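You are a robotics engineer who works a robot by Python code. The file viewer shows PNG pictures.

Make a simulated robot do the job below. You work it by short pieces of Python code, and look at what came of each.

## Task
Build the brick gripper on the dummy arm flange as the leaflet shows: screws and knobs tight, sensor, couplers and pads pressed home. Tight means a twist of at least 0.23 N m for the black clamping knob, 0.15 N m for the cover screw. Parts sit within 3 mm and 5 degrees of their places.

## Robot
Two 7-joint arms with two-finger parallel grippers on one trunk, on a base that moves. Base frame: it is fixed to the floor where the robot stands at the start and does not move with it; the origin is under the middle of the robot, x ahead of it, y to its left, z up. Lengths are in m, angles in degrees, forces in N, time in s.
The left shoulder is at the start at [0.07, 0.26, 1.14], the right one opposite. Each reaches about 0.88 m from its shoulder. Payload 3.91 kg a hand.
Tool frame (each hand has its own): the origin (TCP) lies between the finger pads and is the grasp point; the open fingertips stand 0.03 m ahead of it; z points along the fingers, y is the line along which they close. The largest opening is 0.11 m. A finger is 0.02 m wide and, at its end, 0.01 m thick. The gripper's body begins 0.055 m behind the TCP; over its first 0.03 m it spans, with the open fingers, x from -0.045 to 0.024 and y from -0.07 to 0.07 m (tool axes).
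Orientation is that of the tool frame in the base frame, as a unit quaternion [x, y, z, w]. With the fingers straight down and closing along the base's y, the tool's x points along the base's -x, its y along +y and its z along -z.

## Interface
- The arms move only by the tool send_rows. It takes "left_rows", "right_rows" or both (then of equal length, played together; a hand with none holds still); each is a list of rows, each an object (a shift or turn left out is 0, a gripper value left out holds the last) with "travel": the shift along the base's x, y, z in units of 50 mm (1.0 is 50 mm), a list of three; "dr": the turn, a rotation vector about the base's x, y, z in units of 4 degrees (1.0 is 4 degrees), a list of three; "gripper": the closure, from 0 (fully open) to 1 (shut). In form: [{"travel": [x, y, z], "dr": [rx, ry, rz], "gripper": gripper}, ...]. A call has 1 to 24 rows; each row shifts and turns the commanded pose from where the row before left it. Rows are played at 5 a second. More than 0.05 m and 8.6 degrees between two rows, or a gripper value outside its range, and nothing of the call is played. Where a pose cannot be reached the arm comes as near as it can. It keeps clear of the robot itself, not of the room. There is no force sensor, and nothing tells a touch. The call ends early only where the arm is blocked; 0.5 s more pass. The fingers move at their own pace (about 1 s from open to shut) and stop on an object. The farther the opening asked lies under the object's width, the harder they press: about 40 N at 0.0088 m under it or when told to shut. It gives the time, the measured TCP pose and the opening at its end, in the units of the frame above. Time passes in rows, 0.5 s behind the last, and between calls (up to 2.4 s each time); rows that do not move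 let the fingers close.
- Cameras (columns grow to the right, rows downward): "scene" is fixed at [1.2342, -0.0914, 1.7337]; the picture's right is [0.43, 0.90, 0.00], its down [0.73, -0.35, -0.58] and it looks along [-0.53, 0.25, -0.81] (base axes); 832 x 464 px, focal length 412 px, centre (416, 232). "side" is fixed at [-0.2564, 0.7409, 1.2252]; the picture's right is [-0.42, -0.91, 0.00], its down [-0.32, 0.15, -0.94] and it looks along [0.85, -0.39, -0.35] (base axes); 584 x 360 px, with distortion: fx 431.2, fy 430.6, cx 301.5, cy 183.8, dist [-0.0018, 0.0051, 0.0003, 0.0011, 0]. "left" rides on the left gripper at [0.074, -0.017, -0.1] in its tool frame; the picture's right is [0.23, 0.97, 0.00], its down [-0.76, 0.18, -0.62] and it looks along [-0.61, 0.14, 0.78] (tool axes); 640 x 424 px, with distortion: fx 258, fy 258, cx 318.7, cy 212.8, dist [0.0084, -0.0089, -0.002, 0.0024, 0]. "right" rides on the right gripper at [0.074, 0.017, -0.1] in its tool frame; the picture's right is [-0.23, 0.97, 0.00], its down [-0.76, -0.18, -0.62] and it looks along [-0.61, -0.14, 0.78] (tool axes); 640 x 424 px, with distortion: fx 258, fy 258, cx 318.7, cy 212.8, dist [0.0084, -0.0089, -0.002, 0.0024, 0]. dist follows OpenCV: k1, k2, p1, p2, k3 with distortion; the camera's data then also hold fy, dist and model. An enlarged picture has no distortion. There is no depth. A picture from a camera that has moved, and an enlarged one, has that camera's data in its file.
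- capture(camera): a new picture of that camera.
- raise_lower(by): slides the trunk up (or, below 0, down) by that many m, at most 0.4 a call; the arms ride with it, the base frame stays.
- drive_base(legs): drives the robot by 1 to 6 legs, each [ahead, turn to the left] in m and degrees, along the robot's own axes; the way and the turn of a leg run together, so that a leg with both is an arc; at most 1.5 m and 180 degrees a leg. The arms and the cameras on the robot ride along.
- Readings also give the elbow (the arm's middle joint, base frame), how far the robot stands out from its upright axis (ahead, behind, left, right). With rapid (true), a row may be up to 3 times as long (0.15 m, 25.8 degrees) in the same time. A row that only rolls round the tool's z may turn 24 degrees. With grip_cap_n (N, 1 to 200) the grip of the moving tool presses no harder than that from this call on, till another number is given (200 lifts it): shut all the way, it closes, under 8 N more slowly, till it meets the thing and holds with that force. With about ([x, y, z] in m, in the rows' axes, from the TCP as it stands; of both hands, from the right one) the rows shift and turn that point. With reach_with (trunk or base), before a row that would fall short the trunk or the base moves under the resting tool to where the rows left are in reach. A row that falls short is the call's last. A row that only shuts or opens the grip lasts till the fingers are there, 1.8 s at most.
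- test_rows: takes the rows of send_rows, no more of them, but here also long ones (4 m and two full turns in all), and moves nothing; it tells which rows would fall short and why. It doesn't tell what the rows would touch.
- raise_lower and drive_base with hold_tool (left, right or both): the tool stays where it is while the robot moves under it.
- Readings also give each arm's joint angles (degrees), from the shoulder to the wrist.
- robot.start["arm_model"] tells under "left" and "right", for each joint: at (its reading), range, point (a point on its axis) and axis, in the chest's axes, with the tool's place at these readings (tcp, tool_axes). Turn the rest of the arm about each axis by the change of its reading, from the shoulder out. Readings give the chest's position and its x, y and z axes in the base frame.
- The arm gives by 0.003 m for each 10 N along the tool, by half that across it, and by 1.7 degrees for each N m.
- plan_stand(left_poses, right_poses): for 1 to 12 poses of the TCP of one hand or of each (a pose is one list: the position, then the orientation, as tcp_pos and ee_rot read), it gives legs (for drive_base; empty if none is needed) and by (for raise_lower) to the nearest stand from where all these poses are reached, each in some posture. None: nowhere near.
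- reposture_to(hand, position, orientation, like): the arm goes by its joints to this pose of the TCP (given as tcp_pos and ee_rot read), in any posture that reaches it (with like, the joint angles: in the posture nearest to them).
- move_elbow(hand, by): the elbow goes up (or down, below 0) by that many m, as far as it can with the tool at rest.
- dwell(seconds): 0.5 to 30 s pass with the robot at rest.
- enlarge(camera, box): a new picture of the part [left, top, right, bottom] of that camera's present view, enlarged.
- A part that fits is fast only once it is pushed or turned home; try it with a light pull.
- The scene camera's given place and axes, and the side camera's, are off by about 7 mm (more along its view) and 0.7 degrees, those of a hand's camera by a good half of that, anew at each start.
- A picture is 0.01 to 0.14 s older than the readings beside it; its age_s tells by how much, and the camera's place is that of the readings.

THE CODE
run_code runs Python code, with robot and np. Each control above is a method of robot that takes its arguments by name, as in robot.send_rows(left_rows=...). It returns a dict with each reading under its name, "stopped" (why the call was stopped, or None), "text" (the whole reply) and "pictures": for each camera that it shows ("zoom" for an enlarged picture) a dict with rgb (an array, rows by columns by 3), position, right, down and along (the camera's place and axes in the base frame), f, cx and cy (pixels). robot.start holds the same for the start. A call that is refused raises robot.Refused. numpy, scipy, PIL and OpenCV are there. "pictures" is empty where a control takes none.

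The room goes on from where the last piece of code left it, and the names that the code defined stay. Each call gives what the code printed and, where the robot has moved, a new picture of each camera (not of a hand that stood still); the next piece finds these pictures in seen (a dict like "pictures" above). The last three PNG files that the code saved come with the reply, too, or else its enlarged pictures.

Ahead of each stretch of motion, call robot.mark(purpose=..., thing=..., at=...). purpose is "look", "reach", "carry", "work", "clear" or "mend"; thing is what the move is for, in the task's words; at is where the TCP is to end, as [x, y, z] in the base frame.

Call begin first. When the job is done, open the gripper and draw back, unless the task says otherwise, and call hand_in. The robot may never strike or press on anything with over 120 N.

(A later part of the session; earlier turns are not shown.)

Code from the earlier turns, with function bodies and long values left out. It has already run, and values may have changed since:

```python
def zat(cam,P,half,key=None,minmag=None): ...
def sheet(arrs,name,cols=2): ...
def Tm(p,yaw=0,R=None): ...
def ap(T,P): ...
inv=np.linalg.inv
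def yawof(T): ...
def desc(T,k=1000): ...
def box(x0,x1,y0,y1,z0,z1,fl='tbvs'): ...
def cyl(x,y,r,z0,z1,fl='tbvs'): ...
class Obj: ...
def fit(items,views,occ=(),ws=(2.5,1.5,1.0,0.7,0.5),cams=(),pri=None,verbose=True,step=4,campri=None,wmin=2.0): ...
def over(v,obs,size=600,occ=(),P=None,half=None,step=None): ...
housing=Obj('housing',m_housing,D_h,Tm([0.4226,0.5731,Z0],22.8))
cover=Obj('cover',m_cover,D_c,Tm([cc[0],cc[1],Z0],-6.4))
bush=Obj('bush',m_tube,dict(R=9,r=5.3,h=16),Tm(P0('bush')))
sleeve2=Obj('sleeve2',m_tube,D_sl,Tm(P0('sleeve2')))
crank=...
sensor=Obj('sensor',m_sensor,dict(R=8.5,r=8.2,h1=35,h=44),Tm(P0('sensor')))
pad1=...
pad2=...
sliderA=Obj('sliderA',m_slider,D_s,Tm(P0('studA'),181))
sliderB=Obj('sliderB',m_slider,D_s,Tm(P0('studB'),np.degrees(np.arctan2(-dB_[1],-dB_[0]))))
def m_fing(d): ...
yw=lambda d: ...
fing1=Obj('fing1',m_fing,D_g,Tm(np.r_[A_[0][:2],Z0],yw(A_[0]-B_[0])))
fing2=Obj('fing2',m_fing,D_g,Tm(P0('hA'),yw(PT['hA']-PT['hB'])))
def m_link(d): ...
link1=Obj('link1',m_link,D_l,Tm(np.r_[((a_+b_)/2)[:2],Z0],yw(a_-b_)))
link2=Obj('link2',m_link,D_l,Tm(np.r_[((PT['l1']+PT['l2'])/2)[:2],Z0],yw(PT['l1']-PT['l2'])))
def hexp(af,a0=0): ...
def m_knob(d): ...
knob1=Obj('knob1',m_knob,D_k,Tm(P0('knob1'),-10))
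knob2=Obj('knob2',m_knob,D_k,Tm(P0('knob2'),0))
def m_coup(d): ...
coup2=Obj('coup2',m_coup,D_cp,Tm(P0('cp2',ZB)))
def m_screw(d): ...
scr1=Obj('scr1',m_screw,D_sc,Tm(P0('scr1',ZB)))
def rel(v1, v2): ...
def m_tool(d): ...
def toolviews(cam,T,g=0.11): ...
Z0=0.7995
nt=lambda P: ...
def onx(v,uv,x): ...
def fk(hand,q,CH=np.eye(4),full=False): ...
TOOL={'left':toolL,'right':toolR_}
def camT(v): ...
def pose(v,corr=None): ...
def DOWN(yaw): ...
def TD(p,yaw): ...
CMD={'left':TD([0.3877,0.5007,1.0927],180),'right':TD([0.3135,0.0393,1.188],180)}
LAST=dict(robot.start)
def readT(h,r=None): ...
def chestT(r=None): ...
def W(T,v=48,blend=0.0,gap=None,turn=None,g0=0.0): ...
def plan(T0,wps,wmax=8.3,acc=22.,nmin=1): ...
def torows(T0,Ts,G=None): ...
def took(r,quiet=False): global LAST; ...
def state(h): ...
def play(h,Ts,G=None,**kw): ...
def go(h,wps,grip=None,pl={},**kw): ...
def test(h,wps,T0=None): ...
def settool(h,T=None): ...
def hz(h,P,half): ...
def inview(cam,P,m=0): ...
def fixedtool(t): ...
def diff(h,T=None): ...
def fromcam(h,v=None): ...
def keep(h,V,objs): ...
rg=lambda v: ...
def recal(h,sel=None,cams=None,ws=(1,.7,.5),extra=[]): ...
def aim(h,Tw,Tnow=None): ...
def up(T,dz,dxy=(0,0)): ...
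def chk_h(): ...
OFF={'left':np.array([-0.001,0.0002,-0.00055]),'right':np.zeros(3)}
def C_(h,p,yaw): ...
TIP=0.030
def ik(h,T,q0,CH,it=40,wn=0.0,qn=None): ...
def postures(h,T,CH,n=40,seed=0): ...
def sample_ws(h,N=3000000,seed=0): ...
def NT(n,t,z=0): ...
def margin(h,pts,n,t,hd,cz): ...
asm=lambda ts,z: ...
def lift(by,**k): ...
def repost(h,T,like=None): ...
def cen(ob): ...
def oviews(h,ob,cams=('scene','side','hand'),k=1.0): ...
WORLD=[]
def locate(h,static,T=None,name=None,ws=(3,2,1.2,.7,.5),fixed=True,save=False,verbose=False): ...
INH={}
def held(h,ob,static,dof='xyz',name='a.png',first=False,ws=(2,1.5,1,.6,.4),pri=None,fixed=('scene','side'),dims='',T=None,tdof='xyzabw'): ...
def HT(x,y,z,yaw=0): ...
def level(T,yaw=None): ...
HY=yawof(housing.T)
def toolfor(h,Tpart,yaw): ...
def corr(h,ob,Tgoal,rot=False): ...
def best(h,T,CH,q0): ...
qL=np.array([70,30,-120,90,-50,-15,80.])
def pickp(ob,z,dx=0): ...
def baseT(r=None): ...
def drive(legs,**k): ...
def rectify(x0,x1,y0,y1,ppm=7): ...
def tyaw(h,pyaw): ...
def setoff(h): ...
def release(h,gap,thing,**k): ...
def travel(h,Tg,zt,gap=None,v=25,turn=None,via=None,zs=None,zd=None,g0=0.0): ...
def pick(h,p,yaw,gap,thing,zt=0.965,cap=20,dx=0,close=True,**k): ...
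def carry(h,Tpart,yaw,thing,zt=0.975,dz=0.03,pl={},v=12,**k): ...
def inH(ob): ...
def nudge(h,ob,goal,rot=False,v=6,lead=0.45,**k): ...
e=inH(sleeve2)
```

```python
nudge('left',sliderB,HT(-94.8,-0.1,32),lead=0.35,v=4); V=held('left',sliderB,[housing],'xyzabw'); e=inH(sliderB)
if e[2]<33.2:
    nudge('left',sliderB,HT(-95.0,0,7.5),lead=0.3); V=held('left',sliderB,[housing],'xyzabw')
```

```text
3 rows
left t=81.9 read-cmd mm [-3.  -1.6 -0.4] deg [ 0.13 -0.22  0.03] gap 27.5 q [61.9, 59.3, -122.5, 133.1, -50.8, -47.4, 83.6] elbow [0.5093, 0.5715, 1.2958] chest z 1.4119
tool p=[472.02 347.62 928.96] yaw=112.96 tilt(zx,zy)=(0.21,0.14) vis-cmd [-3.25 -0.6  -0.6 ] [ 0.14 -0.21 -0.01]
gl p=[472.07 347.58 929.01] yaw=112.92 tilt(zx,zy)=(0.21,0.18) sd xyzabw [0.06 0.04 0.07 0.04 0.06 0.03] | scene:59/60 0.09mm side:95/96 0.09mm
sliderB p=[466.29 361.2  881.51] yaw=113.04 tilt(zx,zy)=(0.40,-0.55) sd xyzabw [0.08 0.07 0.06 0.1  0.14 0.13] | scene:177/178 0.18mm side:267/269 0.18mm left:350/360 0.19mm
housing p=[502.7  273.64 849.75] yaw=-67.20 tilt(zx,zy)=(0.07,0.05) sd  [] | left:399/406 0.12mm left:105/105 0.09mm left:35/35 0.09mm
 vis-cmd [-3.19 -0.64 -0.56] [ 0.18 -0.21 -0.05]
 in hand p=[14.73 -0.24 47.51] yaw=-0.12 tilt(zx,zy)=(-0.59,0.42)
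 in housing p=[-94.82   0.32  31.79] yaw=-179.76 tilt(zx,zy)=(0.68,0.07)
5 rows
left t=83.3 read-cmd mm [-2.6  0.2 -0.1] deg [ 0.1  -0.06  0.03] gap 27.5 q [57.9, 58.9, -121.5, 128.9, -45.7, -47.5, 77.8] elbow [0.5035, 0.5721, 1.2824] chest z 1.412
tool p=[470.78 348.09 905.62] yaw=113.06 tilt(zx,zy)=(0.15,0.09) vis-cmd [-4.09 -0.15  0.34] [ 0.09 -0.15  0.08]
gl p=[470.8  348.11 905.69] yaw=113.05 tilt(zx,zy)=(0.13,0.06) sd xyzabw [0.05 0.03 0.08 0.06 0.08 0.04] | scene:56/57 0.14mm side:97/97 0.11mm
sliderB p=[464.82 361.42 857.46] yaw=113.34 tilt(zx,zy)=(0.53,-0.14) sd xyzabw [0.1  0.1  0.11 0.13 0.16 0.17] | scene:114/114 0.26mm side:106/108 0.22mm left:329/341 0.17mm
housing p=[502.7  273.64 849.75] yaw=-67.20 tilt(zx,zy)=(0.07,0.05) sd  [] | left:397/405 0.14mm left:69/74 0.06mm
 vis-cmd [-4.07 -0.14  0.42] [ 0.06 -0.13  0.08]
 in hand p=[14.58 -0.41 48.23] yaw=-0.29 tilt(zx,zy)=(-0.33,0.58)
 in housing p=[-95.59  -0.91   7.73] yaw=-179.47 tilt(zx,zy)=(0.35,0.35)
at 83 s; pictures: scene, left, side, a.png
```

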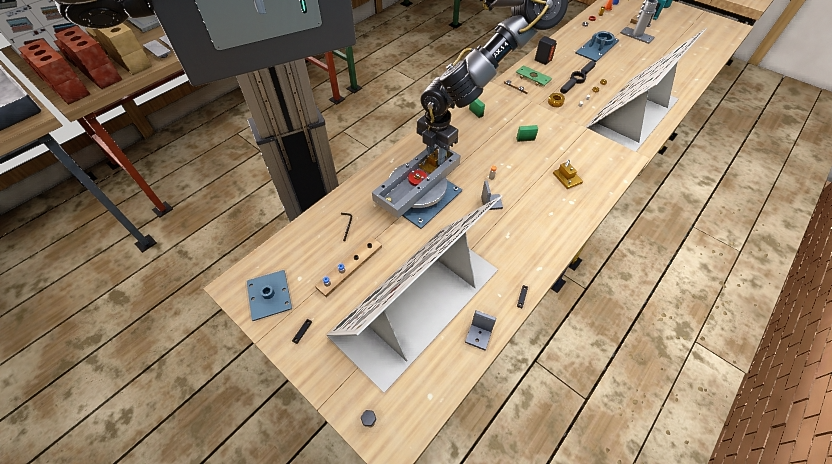

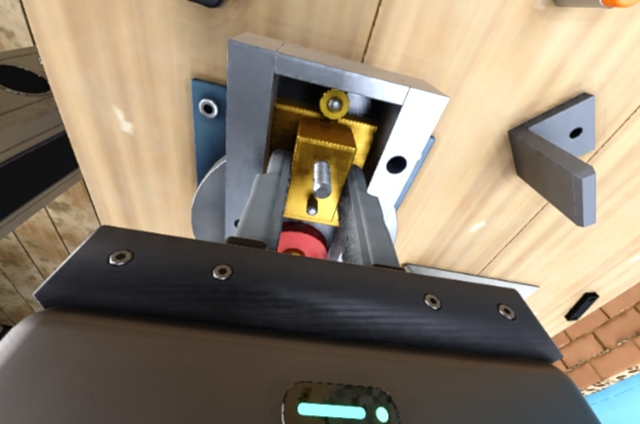

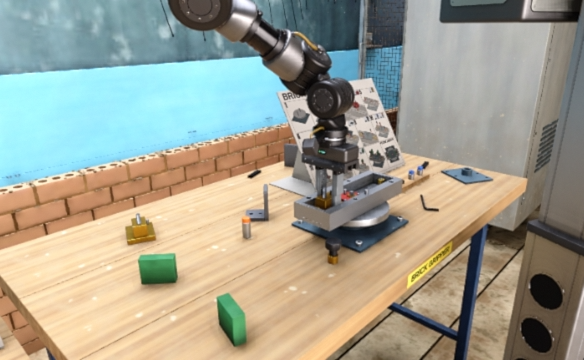

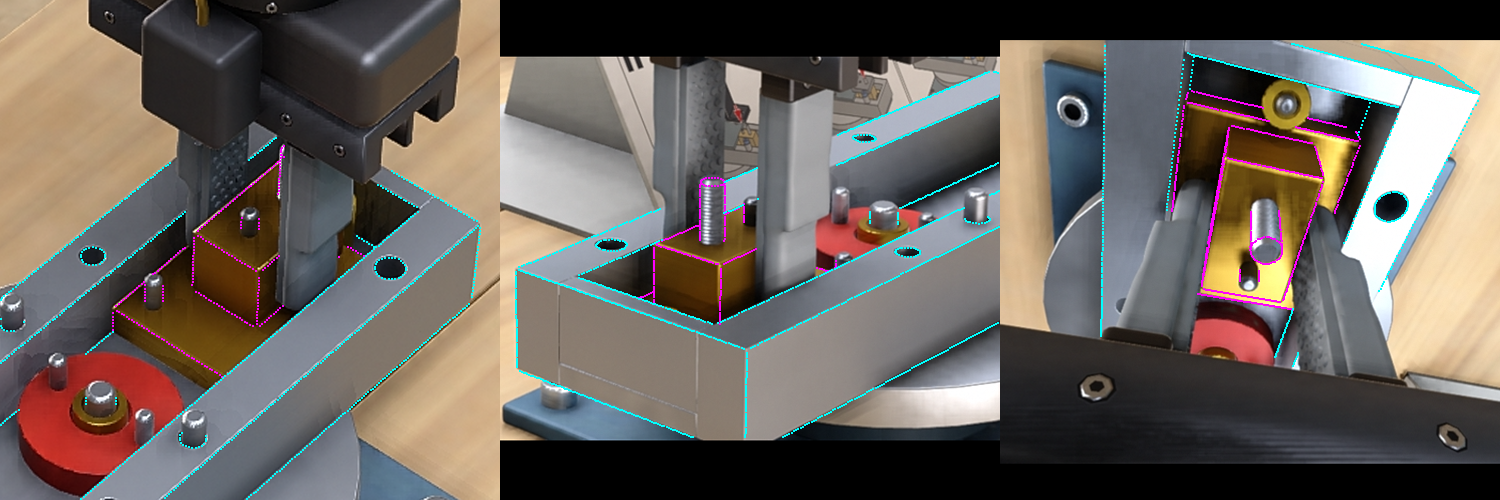

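```python
WORLD.append(sliderB)
release('left',0.0325,'slider')
OFF['left']=np.array([-0.0034,-0.0008,-0.0005])
pick('left',pickp(sliderA,Z0+0.018+TIP,-0.014),yawof(sliderA.T)-180,0.046,'slider',g0=0.3,cap=200,zt=0.975,zd=0.94)
V=held('left',sliderA,[sensor,pad2,fing1],'xyw',first=True)
```

```text
left t=83.9 read-cmd mm [-2.5 -2.1 -0.3] deg [ 0.1  -0.06  0.03] gap 32.8 q [57.6, 58.7, -121.4, 128.6, -45.5, -47.5, 77.6] elbow [0.5023, 0.5705, 1.278] chest z 1.4113
22 rows
left t=89.4 read-cmd mm [-3.  -2.  -1.7] deg [-0.23  0.12  0.32] gap 27.5 q [55.6, 54.3, -123.7, 34.0, -30.4, 30.9, -86.2] elbow [0.5173, 0.5542, 1.2612] chest z 1.4092
tool p=[644.04 713.46 846.18] yaw=-0.63 tilt(zx,zy)=(0.37,-0.16) vis-cmd [-3.67 -0.13 -1.82] [-0.16 -0.37  0.04]
gl p=[643.87 713.75 845.64] yaw=-0.47 tilt(zx,zy)=(-0.10,-0.10) sd xyzabw [0.09 0.05 0.11 0.06 0.09 0.08] | scene:57/57 0.16mm side:126/127 0.18mm
sliderA p=[630.54 713.8  799.5 ] yaw=179.59 tilt(zx,zy)=(0.00,0.00) sd xyw [0.09 0.05 0.11] | scene:200/200 0.27mm side:300/301 0.23mm left:330/332 0.18mm
sensor p=[546.04 505.73 799.5 ] yaw=0.00 tilt(zx,zy)=(0.00,0.00) sd  [] | left:10/10 0.05mm
pad2 p=[447.79 699.36 799.5 ] yaw=-20.29 tilt(zx,zy)=(0.00,0.00) sd  [] | 
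fing1 p=[637.73 465.08 799.5 ] yaw=69.74 tilt(zx,zy)=(0.00,0.00) sd  [] | 
 vis-cmd [-3.84  0.16 -2.36] [-0.1   0.1   0.19]
 in hand p=[-13.26  -0.02  46.16] yaw=179.94 tilt(zx,zy)=(-0.09,0.10)
 in housing p=[-356.22  288.51  -49.73] yaw=-113.22 tilt(zx,zy)=(0.02,-0.08)
at 89 s; pictures: scene, left, side, a.png
```

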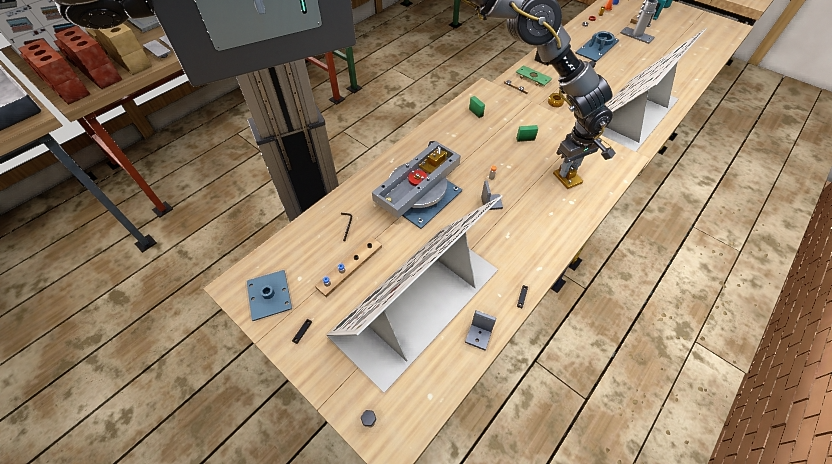

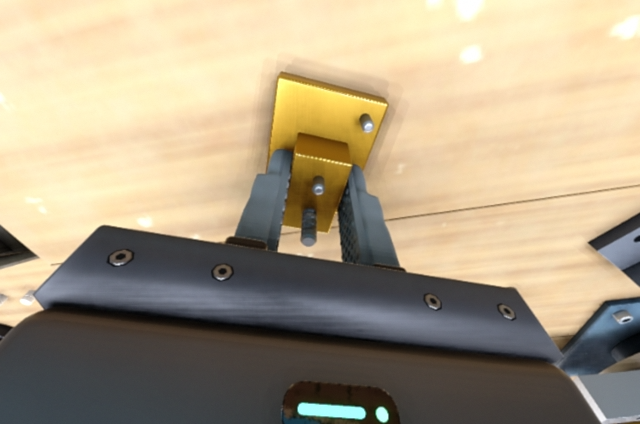

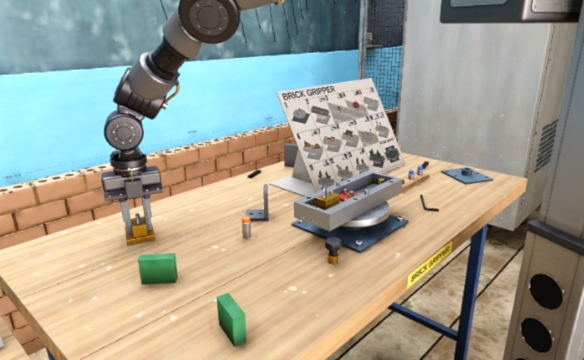

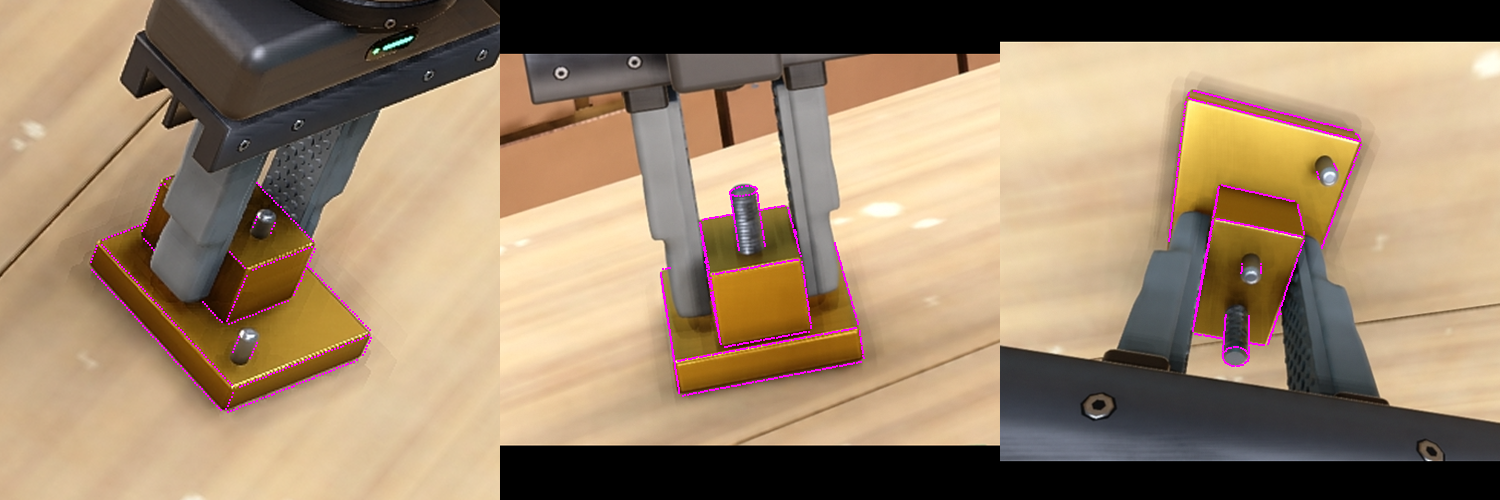

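```python
OFF['left']=np.array([-0.0037,-0.0009,-0.0002])
carry('left',HT(94.7,0,41),tyaw('left',HY),'slider',zt=0.97,pl=dict(acc=16))
V=held('left',sliderA,[housing,crank],'xyzabw')
```

```text
22 rows
left t=94.4 read-cmd mm [-1.5 -0.8 -0.6] deg [ 0.03 -0.16 -0.16] gap 27.5 q [69.4, 24.4, -121.0, 128.5, -69.4, -39.1, 124.6] elbow [0.6543, 0.3936, 1.2698] chest z 1.4094
tool p=[534.18 198.46 936.26] yaw=112.48 tilt(zx,zy)=(0.55,-0.17) vis-cmd [-3.88 -1.05 -0.88] [-0.17 -0.55 -0.26]
gl p=[534.31 198.36 936.27] yaw=112.48 tilt(zx,zy)=(0.39,-0.12) sd xyzabw [0.08 0.06 0.07 0.05 0.07 0.03] | scene:51/51 0.17mm side:97/97 0.15mm
sliderA p=[539.17 186.06 890.03] yaw=-67.80 tilt(zx,zy)=(0.50,-0.11) sd xyzabw [0.11 0.07 0.09 0.12 0.16 0.13] | scene:228/236 0.21mm side:254/255 0.20mm left:325/332 0.14mm
housing p=[502.7  273.64 849.75] yaw=-67.20 tilt(zx,zy)=(0.07,0.05) sd  [] | left:598/611 0.08mm left:328/332 0.10mm
crank p=[502.53 274.11 857.66] yaw=-67.31 tilt(zx,zy)=(0.08,0.30) sd  [] | left:154/154 0.14mm
 vis-cmd [-3.74 -1.15 -0.88] [-0.12 -0.39 -0.26]
 in hand p=[-13.01  -0.48  46.3 ] yaw=-179.71 tilt(zx,zy)=(-0.56,0.73)
 in housing p=[94.88 -0.39 40.25] yaw=-0.60 tilt(zx,zy)=(0.31,0.33)
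at 94 s; pictures: scene, left, side, a.png
```

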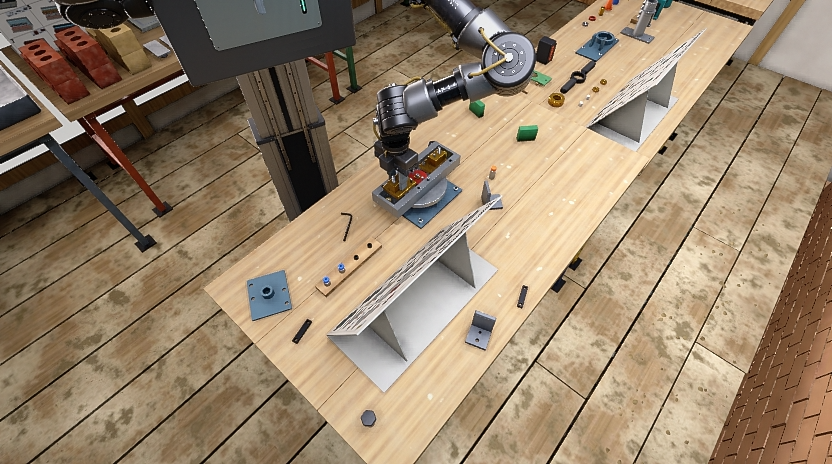

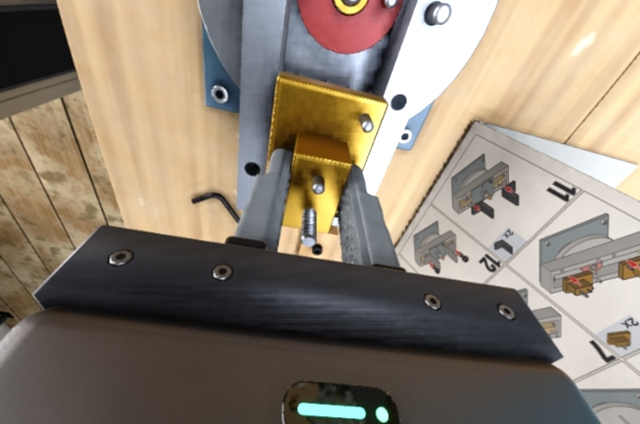

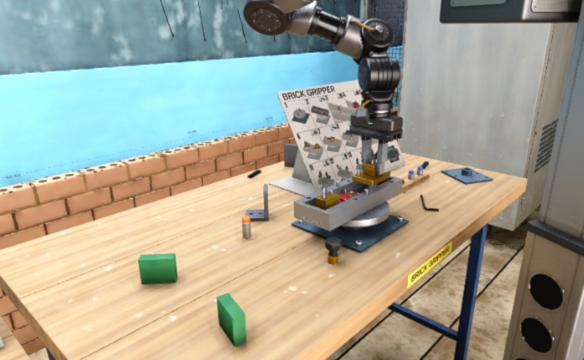

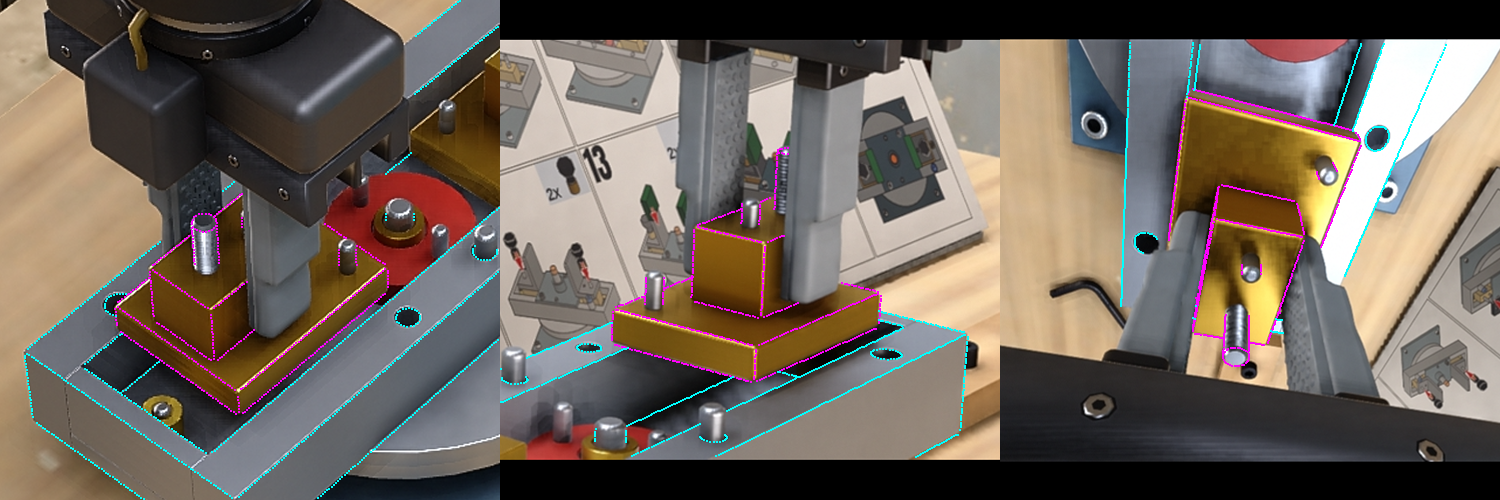

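```python
def corr(h,ob,Tgoal,rot=False):
    c=CMD[h]
    if rot is False: return Tm(c[:3,3]+Tgoal[:3,3]-ob.T[:3,3],R=c[:3,:3])
    Tn=ob.T@inv(INH[h])
    if rot=='yaw':
        d=(yawof(Tgoal)-yawof(ob.T)+180)%360-180; Tgoal=Tm(Tgoal[:3,3],R=Tm([0,0,0],d)[:3,:3]@ob.T[:3,:3])
    return aim(h,Tgoal@inv(INH[h]),Tn)
nudge('left',sliderA,HT(94.7,-0.25,32,-0.15),rot='yaw',lead=0.35,v=4); V=held('left',sliderA,[housing,crank],'xyzabw'); e=inH(sliderA)
if e[2]<33.2:
    nudge('left',sliderA,HT(94.6,0,7.5),lead=0.3); V=held('left',sliderA,[housing,crank],'xyzabw')
```

```text
3 rows
left t=95.3 read-cmd mm [-2.3 -2.8  0. ] deg [ 0.1  -0.06  0.22] gap 27.5 q [68.2, 24.8, -120.9, 127.0, -68.5, -39.6, 123.3] elbow [0.6523, 0.3974, 1.2652] chest z 1.4094
tool p=[534.33 198.38 927.96] yaw=113.37 tilt(zx,zy)=(0.51,-0.19) vis-cmd [-3.68 -1.31 -0.93] [-0.19 -0.51  0.18]
gl p=[534.52 198.3  928.19] yaw=113.47 tilt(zx,zy)=(0.34,-0.13) sd xyzabw [0.07 0.05 0.07 0.05 0.07 0.04] | scene:52/52 0.16mm side:99/99 0.11mm
sliderA p=[539.68 186.16 881.93] yaw=-66.64 tilt(zx,zy)=(0.32,-0.26) sd xyzabw [0.11 0.07 0.09 0.12 0.15 0.13] | scene:199/201 0.21mm side:225/225 0.13mm left:323/332 0.11mm
housing p=[502.7  273.64 849.75] yaw=-67.20 tilt(zx,zy)=(0.07,0.05) sd  [] | left:486/502 0.12mm left:269/275 0.10mm
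crank p=[502.53 274.11 857.66] yaw=-67.31 tilt(zx,zy)=(0.08,0.30) sd  [] | left:153/153 0.13mm
 vis-cmd [-3.49 -1.39 -0.7 ] [-0.13 -0.34  0.27]
 in hand p=[-12.99  -0.32  46.32] yaw=-179.89 tilt(zx,zy)=(-0.62,0.45)
 in housing p=[94.98  0.13 32.15] yaw=0.56 tilt(zx,zy)=(0.38,0.11)
5 rows
left t=96.8 read-cmd mm [-2.7 -1.7  0.8] deg [ 0.03 -0.16  0.22] gap 27.5 q [65.2, 25.6, -121.3, 122.6, -64.6, -41.2, 117.0] elbow [0.6417, 0.4032, 1.2494] chest z 1.4119
tool p=[534.   199.34 904.08] yaw=113.44 tilt(zx,zy)=(0.51,0.02) vis-cmd [-3.71 -0.64 -0.17] [ 0.02 -0.51  0.24]
gl p=[533.9  199.34 904.12] yaw=113.39 tilt(zx,zy)=(0.43,-0.01) sd xyzabw [0.06 0.05 0.08 0.06 0.08 0.05] | scene:50/50 0.23mm side:98/98 0.13mm
sliderA p=[539.16 187.08 857.46] yaw=-66.76 tilt(zx,zy)=(0.04,-0.08) sd xyzabw [0.13 0.09 0.11 0.15 0.19 0.16] | scene:126/128 0.21mm side:122/126 0.25mm left:314/331 0.14mm
housing p=[502.7  273.64 849.75] yaw=-67.20 tilt(zx,zy)=(0.07,0.05) sd  [] | left:193/207 0.20mm left:133/147 0.06mm
crank p=[502.53 274.11 857.66] yaw=-67.31 tilt(zx,zy)=(0.08,0.30) sd  [] | left:150/150 0.09mm
 vis-cmd [-3.81 -0.63 -0.12] [-0.01 -0.43  0.19]
 in hand p=[-13.2   -0.36  46.7 ] yaw=-179.84 tilt(zx,zy)=(-0.26,0.40)
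 in housing p=[93.93  0.05  7.68] yaw=0.43 tilt(zx,zy)=(0.10,-0.08)
at 97 s; pictures: scene, left, side, a.png
```

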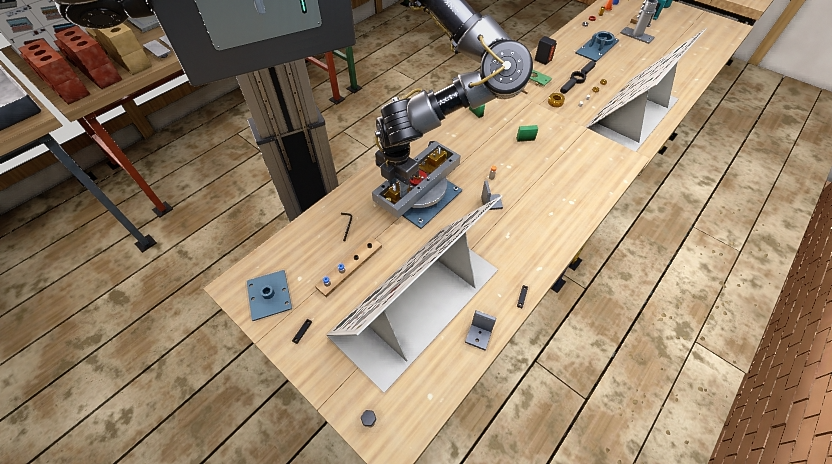

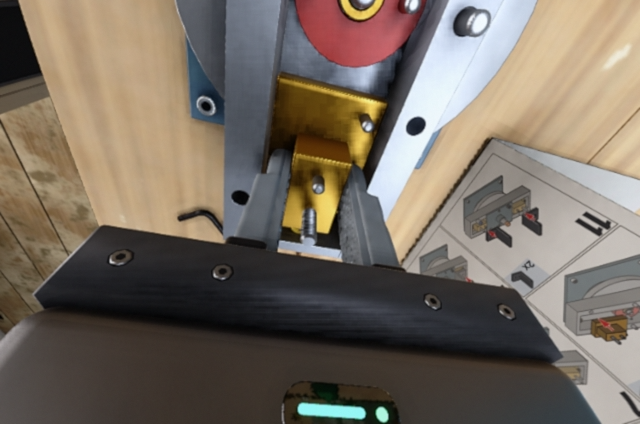

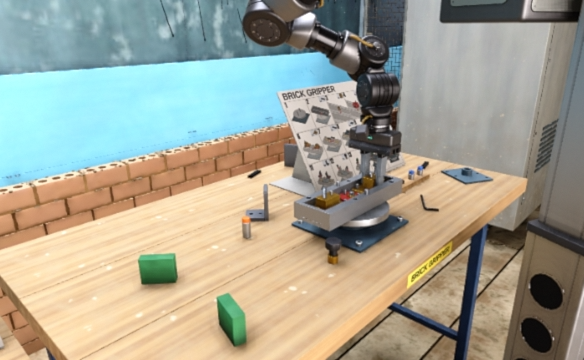

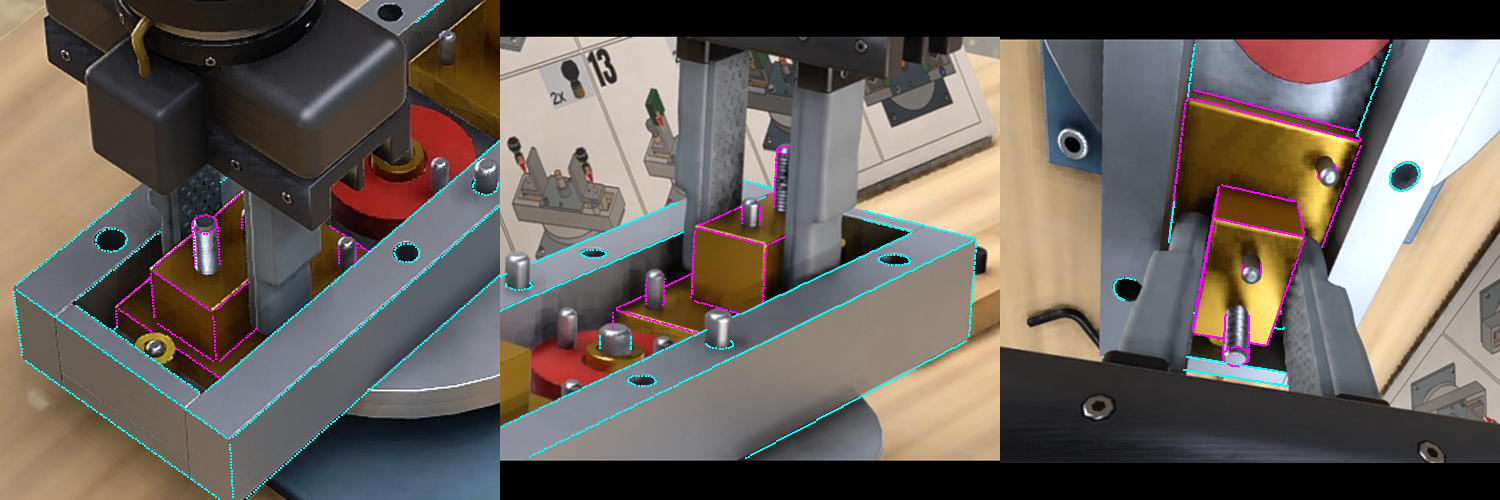

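```python
def m_pin(d): return [cyl(0,0,d['r'],-0.011,-0.0018,'vs'),cyl(0,0,d['rt'],-0.001,0,'ts')]
D_pin=dict(r=2.95,rt=1.6)
PIN={k:Obj(k,m_pin,D_pin,Tm(p)) for k,p in dict(cF=ap(crank.T,(0,.0185,.024)),cN=ap(crank.T,(0,-.0185,.024)),sF=ap(sliderA.T,(-.047,.0185,.024)),sN=ap(sliderB.T,(-.047,.0185,.024))).items()}
def pins(h,keys,name='a.png',dims='',extra=[]):
    V={};arr=[]
    for k in keys:
        p=PIN[k]; P=p.T[:3,3]-[0,0,0.004]; V[k]=[zat(c,P,0.02) for c in('scene','side')]+([hz(h,P,0.012)] if h and inview(h,P,-5) else []); p.pri=[1,1,0.5,1,1,1]
    oc=[housing,bush]+([TOOL[h]] if h else [])+extra+[Obj('blk',lambda d:[box(-.033,.0126,-.0138,.0138,0,.038,'s')],{},s_.T) for s_ in(sliderA,sliderB)]
    fit([(PIN[k],'xyz',dims) for k in keys],V,oc,ws=(1.2,.8,.5,.4),step=2,wmin=1.5)
    for k in keys: print(k,inH(PIN[k]).round(2)); arr+=[over(v,[PIN[k]],300,occ=oc,P=PIN[k].T[:3,3]-[0,0,.004],half=0.009,step=2) for v in V[k]]
    sheet(arr,name,6)
pins('left',['cF','sF','cN','sN'],dims='r rt')
print('far',np.linalg.norm(inH(PIN['cF'])[:2]-inH(PIN['sF'])[:2]),'near',np.linalg.norm(inH(PIN['cN'])[:2]-inH(PIN['sN'])[:2]))
```

```text
cF p=[519.38 281.29 881.5 ] yaw=0.00 tilt(zx,zy)=(0.00,0.00) sd xyz [0.36 0.24 0.26] | scene:18/18 0.10mm side:27/28 0.15mm
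sF p=[537.74 237.75 881.56] yaw=0.00 tilt(zx,zy)=(0.00,0.00) sd xyz [0.12 0.07 0.26] | scene:17/18 0.09mm side:26/28 0.11mm left:103/103 0.05mm
cN p=[485.27 267.22 881.56] yaw=0.00 tilt(zx,zy)=(0.00,0.00) sd xyz [0.74 0.54 0.37] | side:11/13 0.25mm
sN p=[466.44 310.65 881.19] yaw=0.00 tilt(zx,zy)=(0.00,0.00) sd xyz [0.39 0.32 0.25] | scene:17/17 0.21mm side:12/13 0.13mm
  dims r=2.98 rt=1.77
cF [-0.58 18.29 31.78]
sF [46.68 18.34 31.82]
cN [ -0.83 -18.61  31.78]
sN [-48.16 -19.13  31.42]
far 47.25886256007378 near 47.33242942408465
at 97 s; pictures: a.png
```

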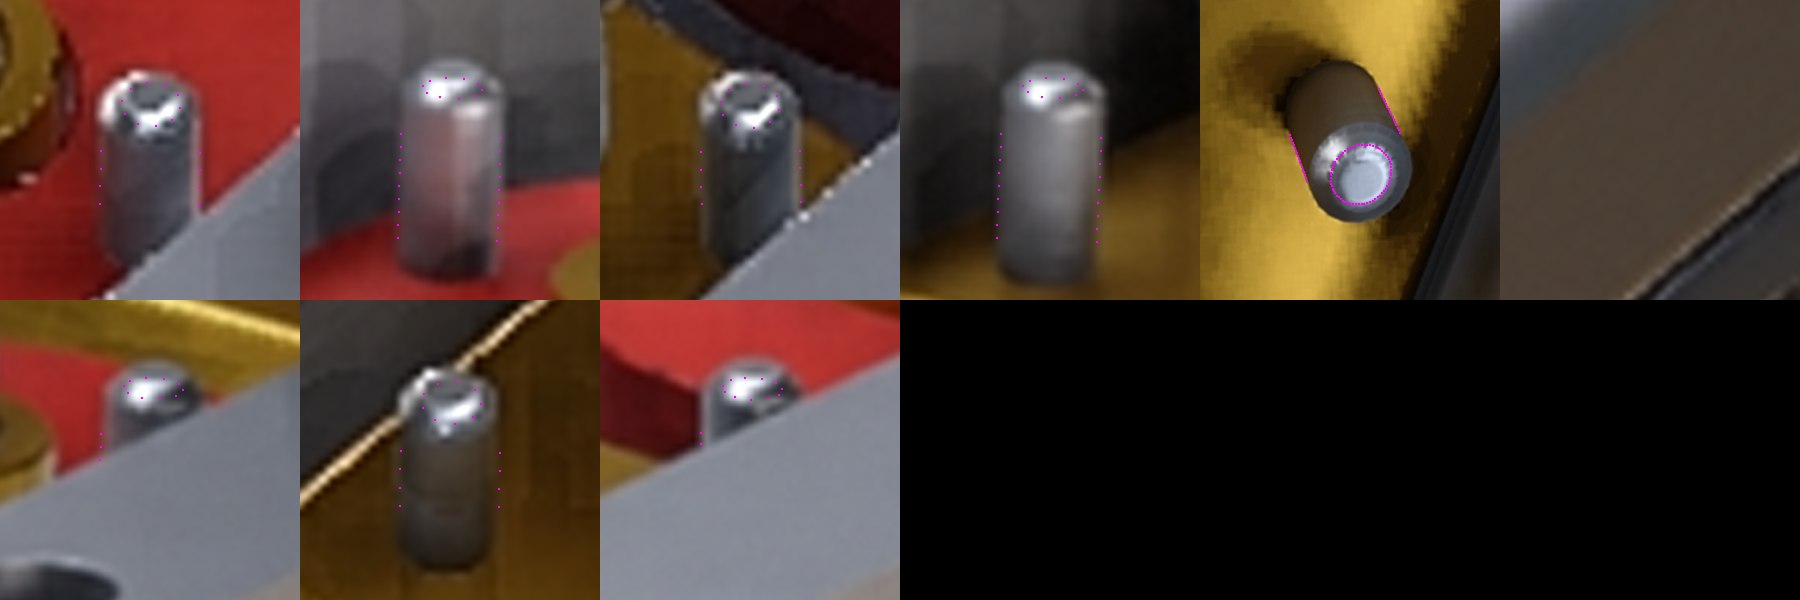

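```python
d_=housing.T[:3,0]*0.0008
go('left',[W(up(CMD['left'],0.0001,d_[:2]),v=2)])
V=held('left',sliderA,[housing,crank],'xyzabw',name=None)
pins('left',['cF','sF'])
```

```text
1 rows
left t=97.4 read-cmd mm [-2.3 -1.8  0.2] deg [ 0.1  -0.06  0.22] gap 27.5 q [65.2, 25.4, -121.2, 122.5, -64.7, -41.0, 117.2] elbow [0.6405, 0.3997, 1.2483] chest z 1.4118
tool p=[534.39 198.16 904.17] yaw=113.53 tilt(zx,zy)=(0.36,0.01) vis-cmd [-3.63 -1.08 -0.17] [ 0.01 -0.36  0.33]
gl p=[534.2  198.14 904.22] yaw=113.36 tilt(zx,zy)=(0.22,-0.06) sd xyzabw [0.07 0.04 0.08 0.06 0.09 0.06] | scene:50/50 0.12mm side:98/99 0.16mm
sliderA p=[539.4  185.91 857.6 ] yaw=-66.67 tilt(zx,zy)=(0.20,-0.17) sd xyzabw [0.14 0.09 0.11 0.15 0.19 0.15] | scene:134/136 0.24mm side:124/126 0.26mm left:321/330 0.17mm
housing p=[502.7  273.64 849.75] yaw=-67.20 tilt(zx,zy)=(0.07,0.05) sd  [] | left:168/178 0.14mm left:115/120 0.07mm
crank p=[502.53 274.11 857.66] yaw=-67.31 tilt(zx,zy)=(0.08,0.30) sd  [] | left:147/147 0.10mm
 vis-cmd [-3.82 -1.1  -0.12] [-0.06 -0.22  0.16]
 in hand p=[-13.17  -0.22  46.65] yaw=-179.96 tilt(zx,zy)=(-0.37,0.29)
 in housing p=[95.09 -0.19  7.82] yaw=0.52 tilt(zx,zy)=(0.25,0.04)
cF p=[519.41 281.17 881.37] yaw=0.00 tilt(zx,zy)=(0.00,0.00) sd xyz [0.35 0.24 0.25] | scene:17/18 0.06mm side:26/28 0.07mm
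sF p=[537.99 236.52 881.56] yaw=0.00 tilt(zx,zy)=(0.00,0.00) sd xyz [0.12 0.07 0.27] | scene:17/18 0.21mm side:23/28 0.04mm left:103/103 0.05mm
cF [-0.45 18.28 31.64]
sF [47.9  18.09 31.82]
at 97 s; pictures: scene, side, a.png
```

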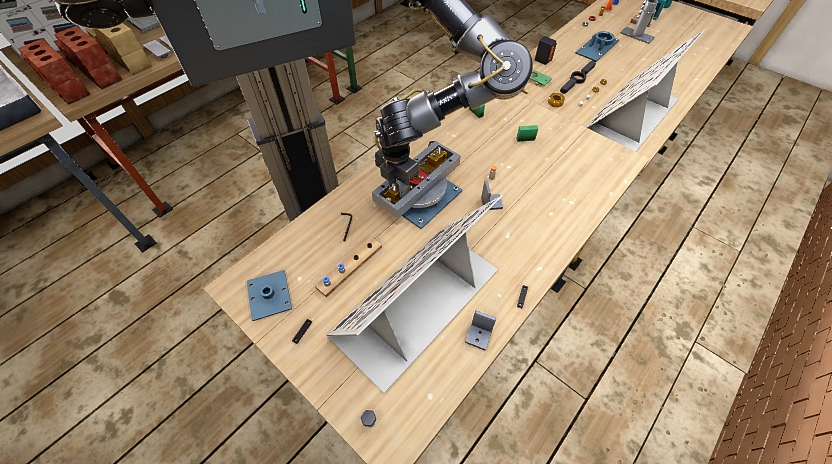

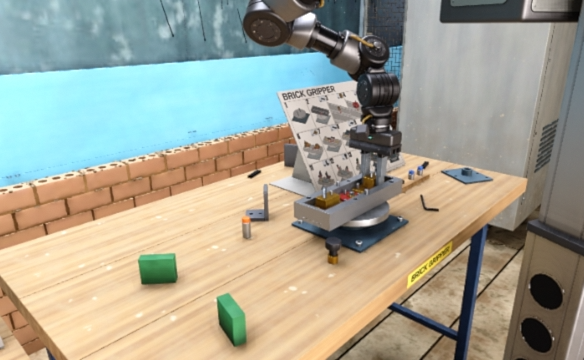

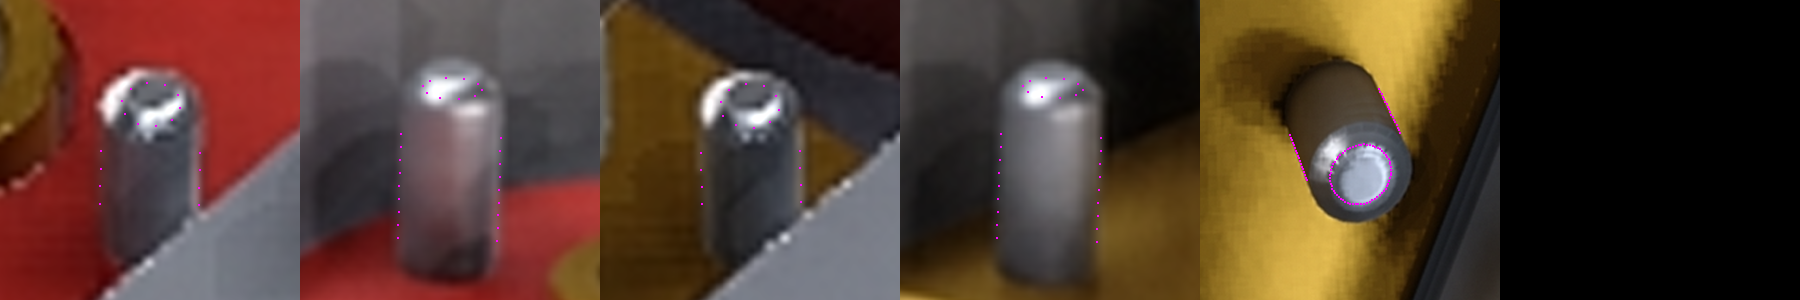

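```python
BRD=np.array([NT(0.70+0.16*u-0.006*w_,0.004-0.428*w_,Z0+0.266*u) for u in np.linspace(0,1,25) for w_ in np.linspace(0,1,40)]+[NT(0.76+0.13*u,t_,Z0+0.19*(1-u)*k+0.0) for u in np.linspace(0,1,8) for t_ in(-0.08,-0.35) for k in(0.5,1)])
def segd(P,a,b): u=np.clip((P-a)@(b-a)/((b-a)@(b-a)+1e-12),0,1); return np.linalg.norm(P-a-u[:,None]*(b-a),axis=1).min()
def clear(h,q,CH,P=None):
    P=BRD if P is None else P; F,p,_=fk(h,q,CH,True); camp=ap(F,(0.08,0,-0.115))
    c=[segd(P,p[1],p[3])-0.07,segd(P,p[3],p[4])-0.05,segd(P,p[4],p[5])-0.057,segd(P,p[5],ap(F,(0,0,-0.11)))-0.05,segd(P,ap(F,(0,-0.05,-0.085)),ap(F,(0,0.05,-0.085)))-0.045,segd(P,camp,ap(F,(0.03,0,-0.14)))-0.03,segd(P,ap(F,(0,0,-0.05)),ap(F,(0,0,0.02)))-0.035]
    return min(c),int(np.argmin(c))
bx,by=0.2607,0.0015
qR=np.array([70,30,-120,90,-50,-15,-80.]); print(LAST['right_joint angles'])
print('link2 by left')
for hd in(-40,-45,-50,-55):
    for cz in(1.41,1.36):
        CH=Tm([bx,by,cz],22.71+hd); m,q=best('left',TD(pickp(link2,0.835),132.8),CH,qL); print(hd,cz,round(m),np.round(q),np.round(clear('left',q,CH),3))
PR={'link1':pickp(link1,.835),'cover':pickp(cover,.838),'coverup':pickp(cover,.95),'scr1':pickp(scr1,.96),'coup2':pickp(coup2,.96),'Rend':HT(100,-38,130)[:3,3],'Lcoup':HT(-100,38,80)[:3,3],'Lscr':HT(-40,-38,80)[:3,3],'fing2':pickp(fing2,.88,-.036),'f2up':pickp(fing2,1.18,-.036),'knob2':pickp(knob2,.862),'Rknob':HT(95,0,170)[:3,3]}
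PL={'linkN':HT(-24,-18,70)[:3,3],'sensor':pickp(sensor,.85),'mid':HT(0,0,110)[:3,3],'fing1':pickp(fing1,.88,-.036),'Lf':HT(-59,0,160)[:3,3],'knob1':pickp(knob1,.862),'k1up':pickp(knob1,1.0),'pad1':pickp(pad1,.85),'pad2':pickp(pad2,.85),'Rpad':HT(59,0,180)[:3,3]}
for back,hd in[(0,22),(0,27),(0,32),(0,37),(0.04,32)]:
    CH=Tm([bx-back,by,1.42],22.71+hd)
    print(back,hd,'R',{k:(round(b[0]),round(clear('right',b[1],CH)[0]*1000)) for k,p in PR.items() for b in[best('right',TD(p,200),CH,qR)]})
    print('      L',{k:round(b[0]) for k,p in PL.items() for b in[best('left',TD(p,112.7),CH,qL)]})
```

```text
[141.6, -1.8, -83.7, 104.2, -76.3, 50.3, -154.4]
link2 by left
-40 1.41 29 [  62.   35. -118.   31.  -44.   21.   71.] [0.047 1.   ]
-40 1.36 33 [  68.   43. -113.   47.  -51.   12.   71.] [0.056 1.   ]
-45 1.41 38 [  59.   45. -109.   41.  -45.   14.   70.] [0.057 1.   ]
-45 1.36 35 [  67.   52. -112.   55.  -48.   10.   74.] [0.062 1.   ]
-50 1.41 41 [  55.   54. -105.   48.  -43.   11.   72.] [0.063 1.   ]
-50 1.36 37 [  63.   61. -109.   60.  -47.    8.   75.] [0.067 1.   ]
-55 1.41 44 [  50.   61. -102.   53.  -40.   10.   74.] [0.067 1.   ]
-55 1.36 40 [  58.   68. -105.   64.  -44.    7.   76.] [0.07 1.  ]
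0 22 R {'link1': (44, 18), 'cover': (29, 149), 'coverup': (9, 189), 'scr1': (17, 117), 'coup2': (11, 115), 'Rend': (19, 191), 'Lcoup': (6, 171), 'Lscr': (9, 187), 'fing2': (-5, 26), 'f2up': (17, 108), 'knob2': (37, 20), 'Rknob': (22, 160)}
      L {'linkN': 23, 'sensor': 30, 'mid': 21, 'fing1': 18, 'Lf': 23, 'knob1': 27, 'k1up': 7, 'pad1': 38, 'pad2': -2, 'Rpad': 13}
0 27 R {'link1': (43, 18), 'cover': (29, 149), 'coverup': (9, 189), 'scr1': (14, 117), 'coup2': (9, 115), 'Rend': (20, 191), 'Lcoup': (11, 171), 'Lscr': (13, 187), 'fing2': (22, 30), 'f2up': (16, 108), 'knob2': (39, 21), 'Rknob': (18, 160)}
      L {'linkN': 21, 'sensor': 23, 'mid': 17, 'fing1': 3, 'Lf': 23, 'knob1': 25, 'k1up': 10, 'pad1': 36, 'pad2': -29, 'Rpad': 9}
0 32 R {'link1': (41, 18), 'cover': (30, 149), 'coverup': (10, 189), 'scr1': (10, 117), 'coup2': (8, 115), 'Rend': (16, 191), 'Lcoup': (16, 171), 'Lscr': (16, 187), 'fing2': (32, 30), 'f2up': (16, 108), 'knob2': (43, 22), 'Rknob': (14, 160)}
      L {'linkN': 17, 'sensor': 8, 'mid': 13, 'fing1': -18, 'Lf': 20, 'knob1': 25, 'k1up': 14, 'pad1': 34, 'pad2': -50, 'Rpad': 6}
0 37 R {'link1': (41, 18), 'cover': (31, 149), 'coverup': (11, 189), 'scr1': (8, 117), 'coup2': (7, 115), 'Rend': (13, 191), 'Lcoup': (21, 171), 'Lscr': (20, 187), 'fing2': (34, 30), 'f2up': (14, 108), 'knob2': (47, 22), 'Rknob': (10, 160)}
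      L {'linkN': 14, 'sensor': -19, 'mid': 10, 'fing1': -47, 'Lf': 16, 'knob1': 24, 'k1up': 18, 'pad1': 33, 'pad2': -75, 'Rpad': 2}
0.04 32 R {'link1': (47, 18), 'cover': (33, 149), 'coverup': (13, 189), 'scr1': (14, 117), 'coup2': (12, 115), 'Rend': (16, 191), 'Lcoup': (20, 171), 'Lscr': (20, 187), 'fing2': (12, 30), 'f2up': (15, 108), 'knob2': (30, 10), 'Rknob': (15, 160)}
      L {'linkN': 14, 'sensor': -27, 'mid': 10, 'fing1': -47, 'Lf': 17, 'knob1': 25, 'k1up': 20, 'pad1': 33, 'pad2': -74, 'Rpad': 3}
at 97 s; pictures: none, as the robot has not moved
```

```python
WORLD.append(sliderA)
release('left',0.0325,'slider')
lp=link2.T[:3,3]
def about_base(deg): c=chestT()[:3,3]; return Tm([c[0],c[1],0],deg)@Tm([-c[0],-c[1],0])
Tpre=about_base(22)@C_('left',[lp[0],lp[1],0.95],yawof(link2.T)); print(desc(Tpre))
robot.mark(purpose='reach',thing='link',at=[float(lp[0]),float(lp[1]),0.835])
wp=[W(up(CMD['left'],0.075),blend=0.03,v=40),W(TD(NT(0.68,0.12,0.98),130),blend=0.08,gap=0.034,g0=0.4),W(Tpre)]
test('left',wp); go('left',wp)
drive([[0,-22]])
print(np.round(clear('left',LAST['left_joint angles'],chestT()),3))
t,V=locate('left',[link2,fing2],name='a.png',verbose=True,ws=(5,3,2,1,.6),T=readT('left'))
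```

```text
left t=98.1 read-cmd mm [-1.8 -1.9 -0. ] deg [-0.06 -0.1   0.22] gap 32.6 q [65.2, 25.5, -121.2, 122.4, -64.6, -41.0, 116.9] elbow [0.6416, 0.4003, 1.2484] chest z 1.4118
p=[746.14 585.12 950.7 ] yaw=154.83 tilt(zx,zy)=(0.00,0.00)
13 rows
every row is in reach
13 rows
left t=101.2 read-cmd mm [-3.8 -3.   1.2] deg [ 0.    0.   -0.01] gap 33.6 q [78.5, 57.0, -117.4, 65.8, -53.3, 8.4, 77.8] elbow [0.5475, 0.5645, 1.3468] chest z 1.4108
base [0.2601, 0.0016, -21.8] chest [0.259, -0.0003, 1.4103] [0.9287, -0.3707, -0.0004]
left t=103.3 read-cmd mm [-2.7 -1.5  0.5] deg [ 0.11 -0.05 -0.05] gap 33.6 q [78.4, 57.0, -117.3, 65.8, -53.3, 8.2, 77.7] elbow [0.7371, 0.4157, 1.348] chest z 1.4103
right t=103.3 read-cmd mm [ 0.2 -2.1  0.1] deg [ 0.    0.   -0.02] gap 109.9 q [141.6, -1.8, -83.8, 104.1, -76.4, 50.4, -154.6] elbow [0.4567, -0.3141, 1.7083] chest z 1.4103
[0.047 4.   ]
gl p=[925.54 359.64 950.95] yaw=132.75 tilt(zx,zy)=(0.03,0.16) sd xyzabw [0.09 0.08 0.11 0.04 0.04 0.02] | scene:70/70 0.18mm side:96/96 0.13mm
link2 p=[926.09 358.19 799.5 ] yaw=132.83 tilt(zx,zy)=(0.00,0.00) sd  [] | left:414/414 0.08mm
fing2 p=[975.58 196.43 799.5 ] yaw=-48.78 tilt(zx,zy)=(0.00,0.00) sd  [] | left:97/100 0.03mm
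tool p=[925.54 359.64 950.95] yaw=132.75 tilt(zx,zy)=(0.03,0.16) vis-cmd [-3.76 -0.74  0.25] [ 0.16 -0.03 -0.12]
at 103 s; pictures: scene, right, left, side, a.png
```

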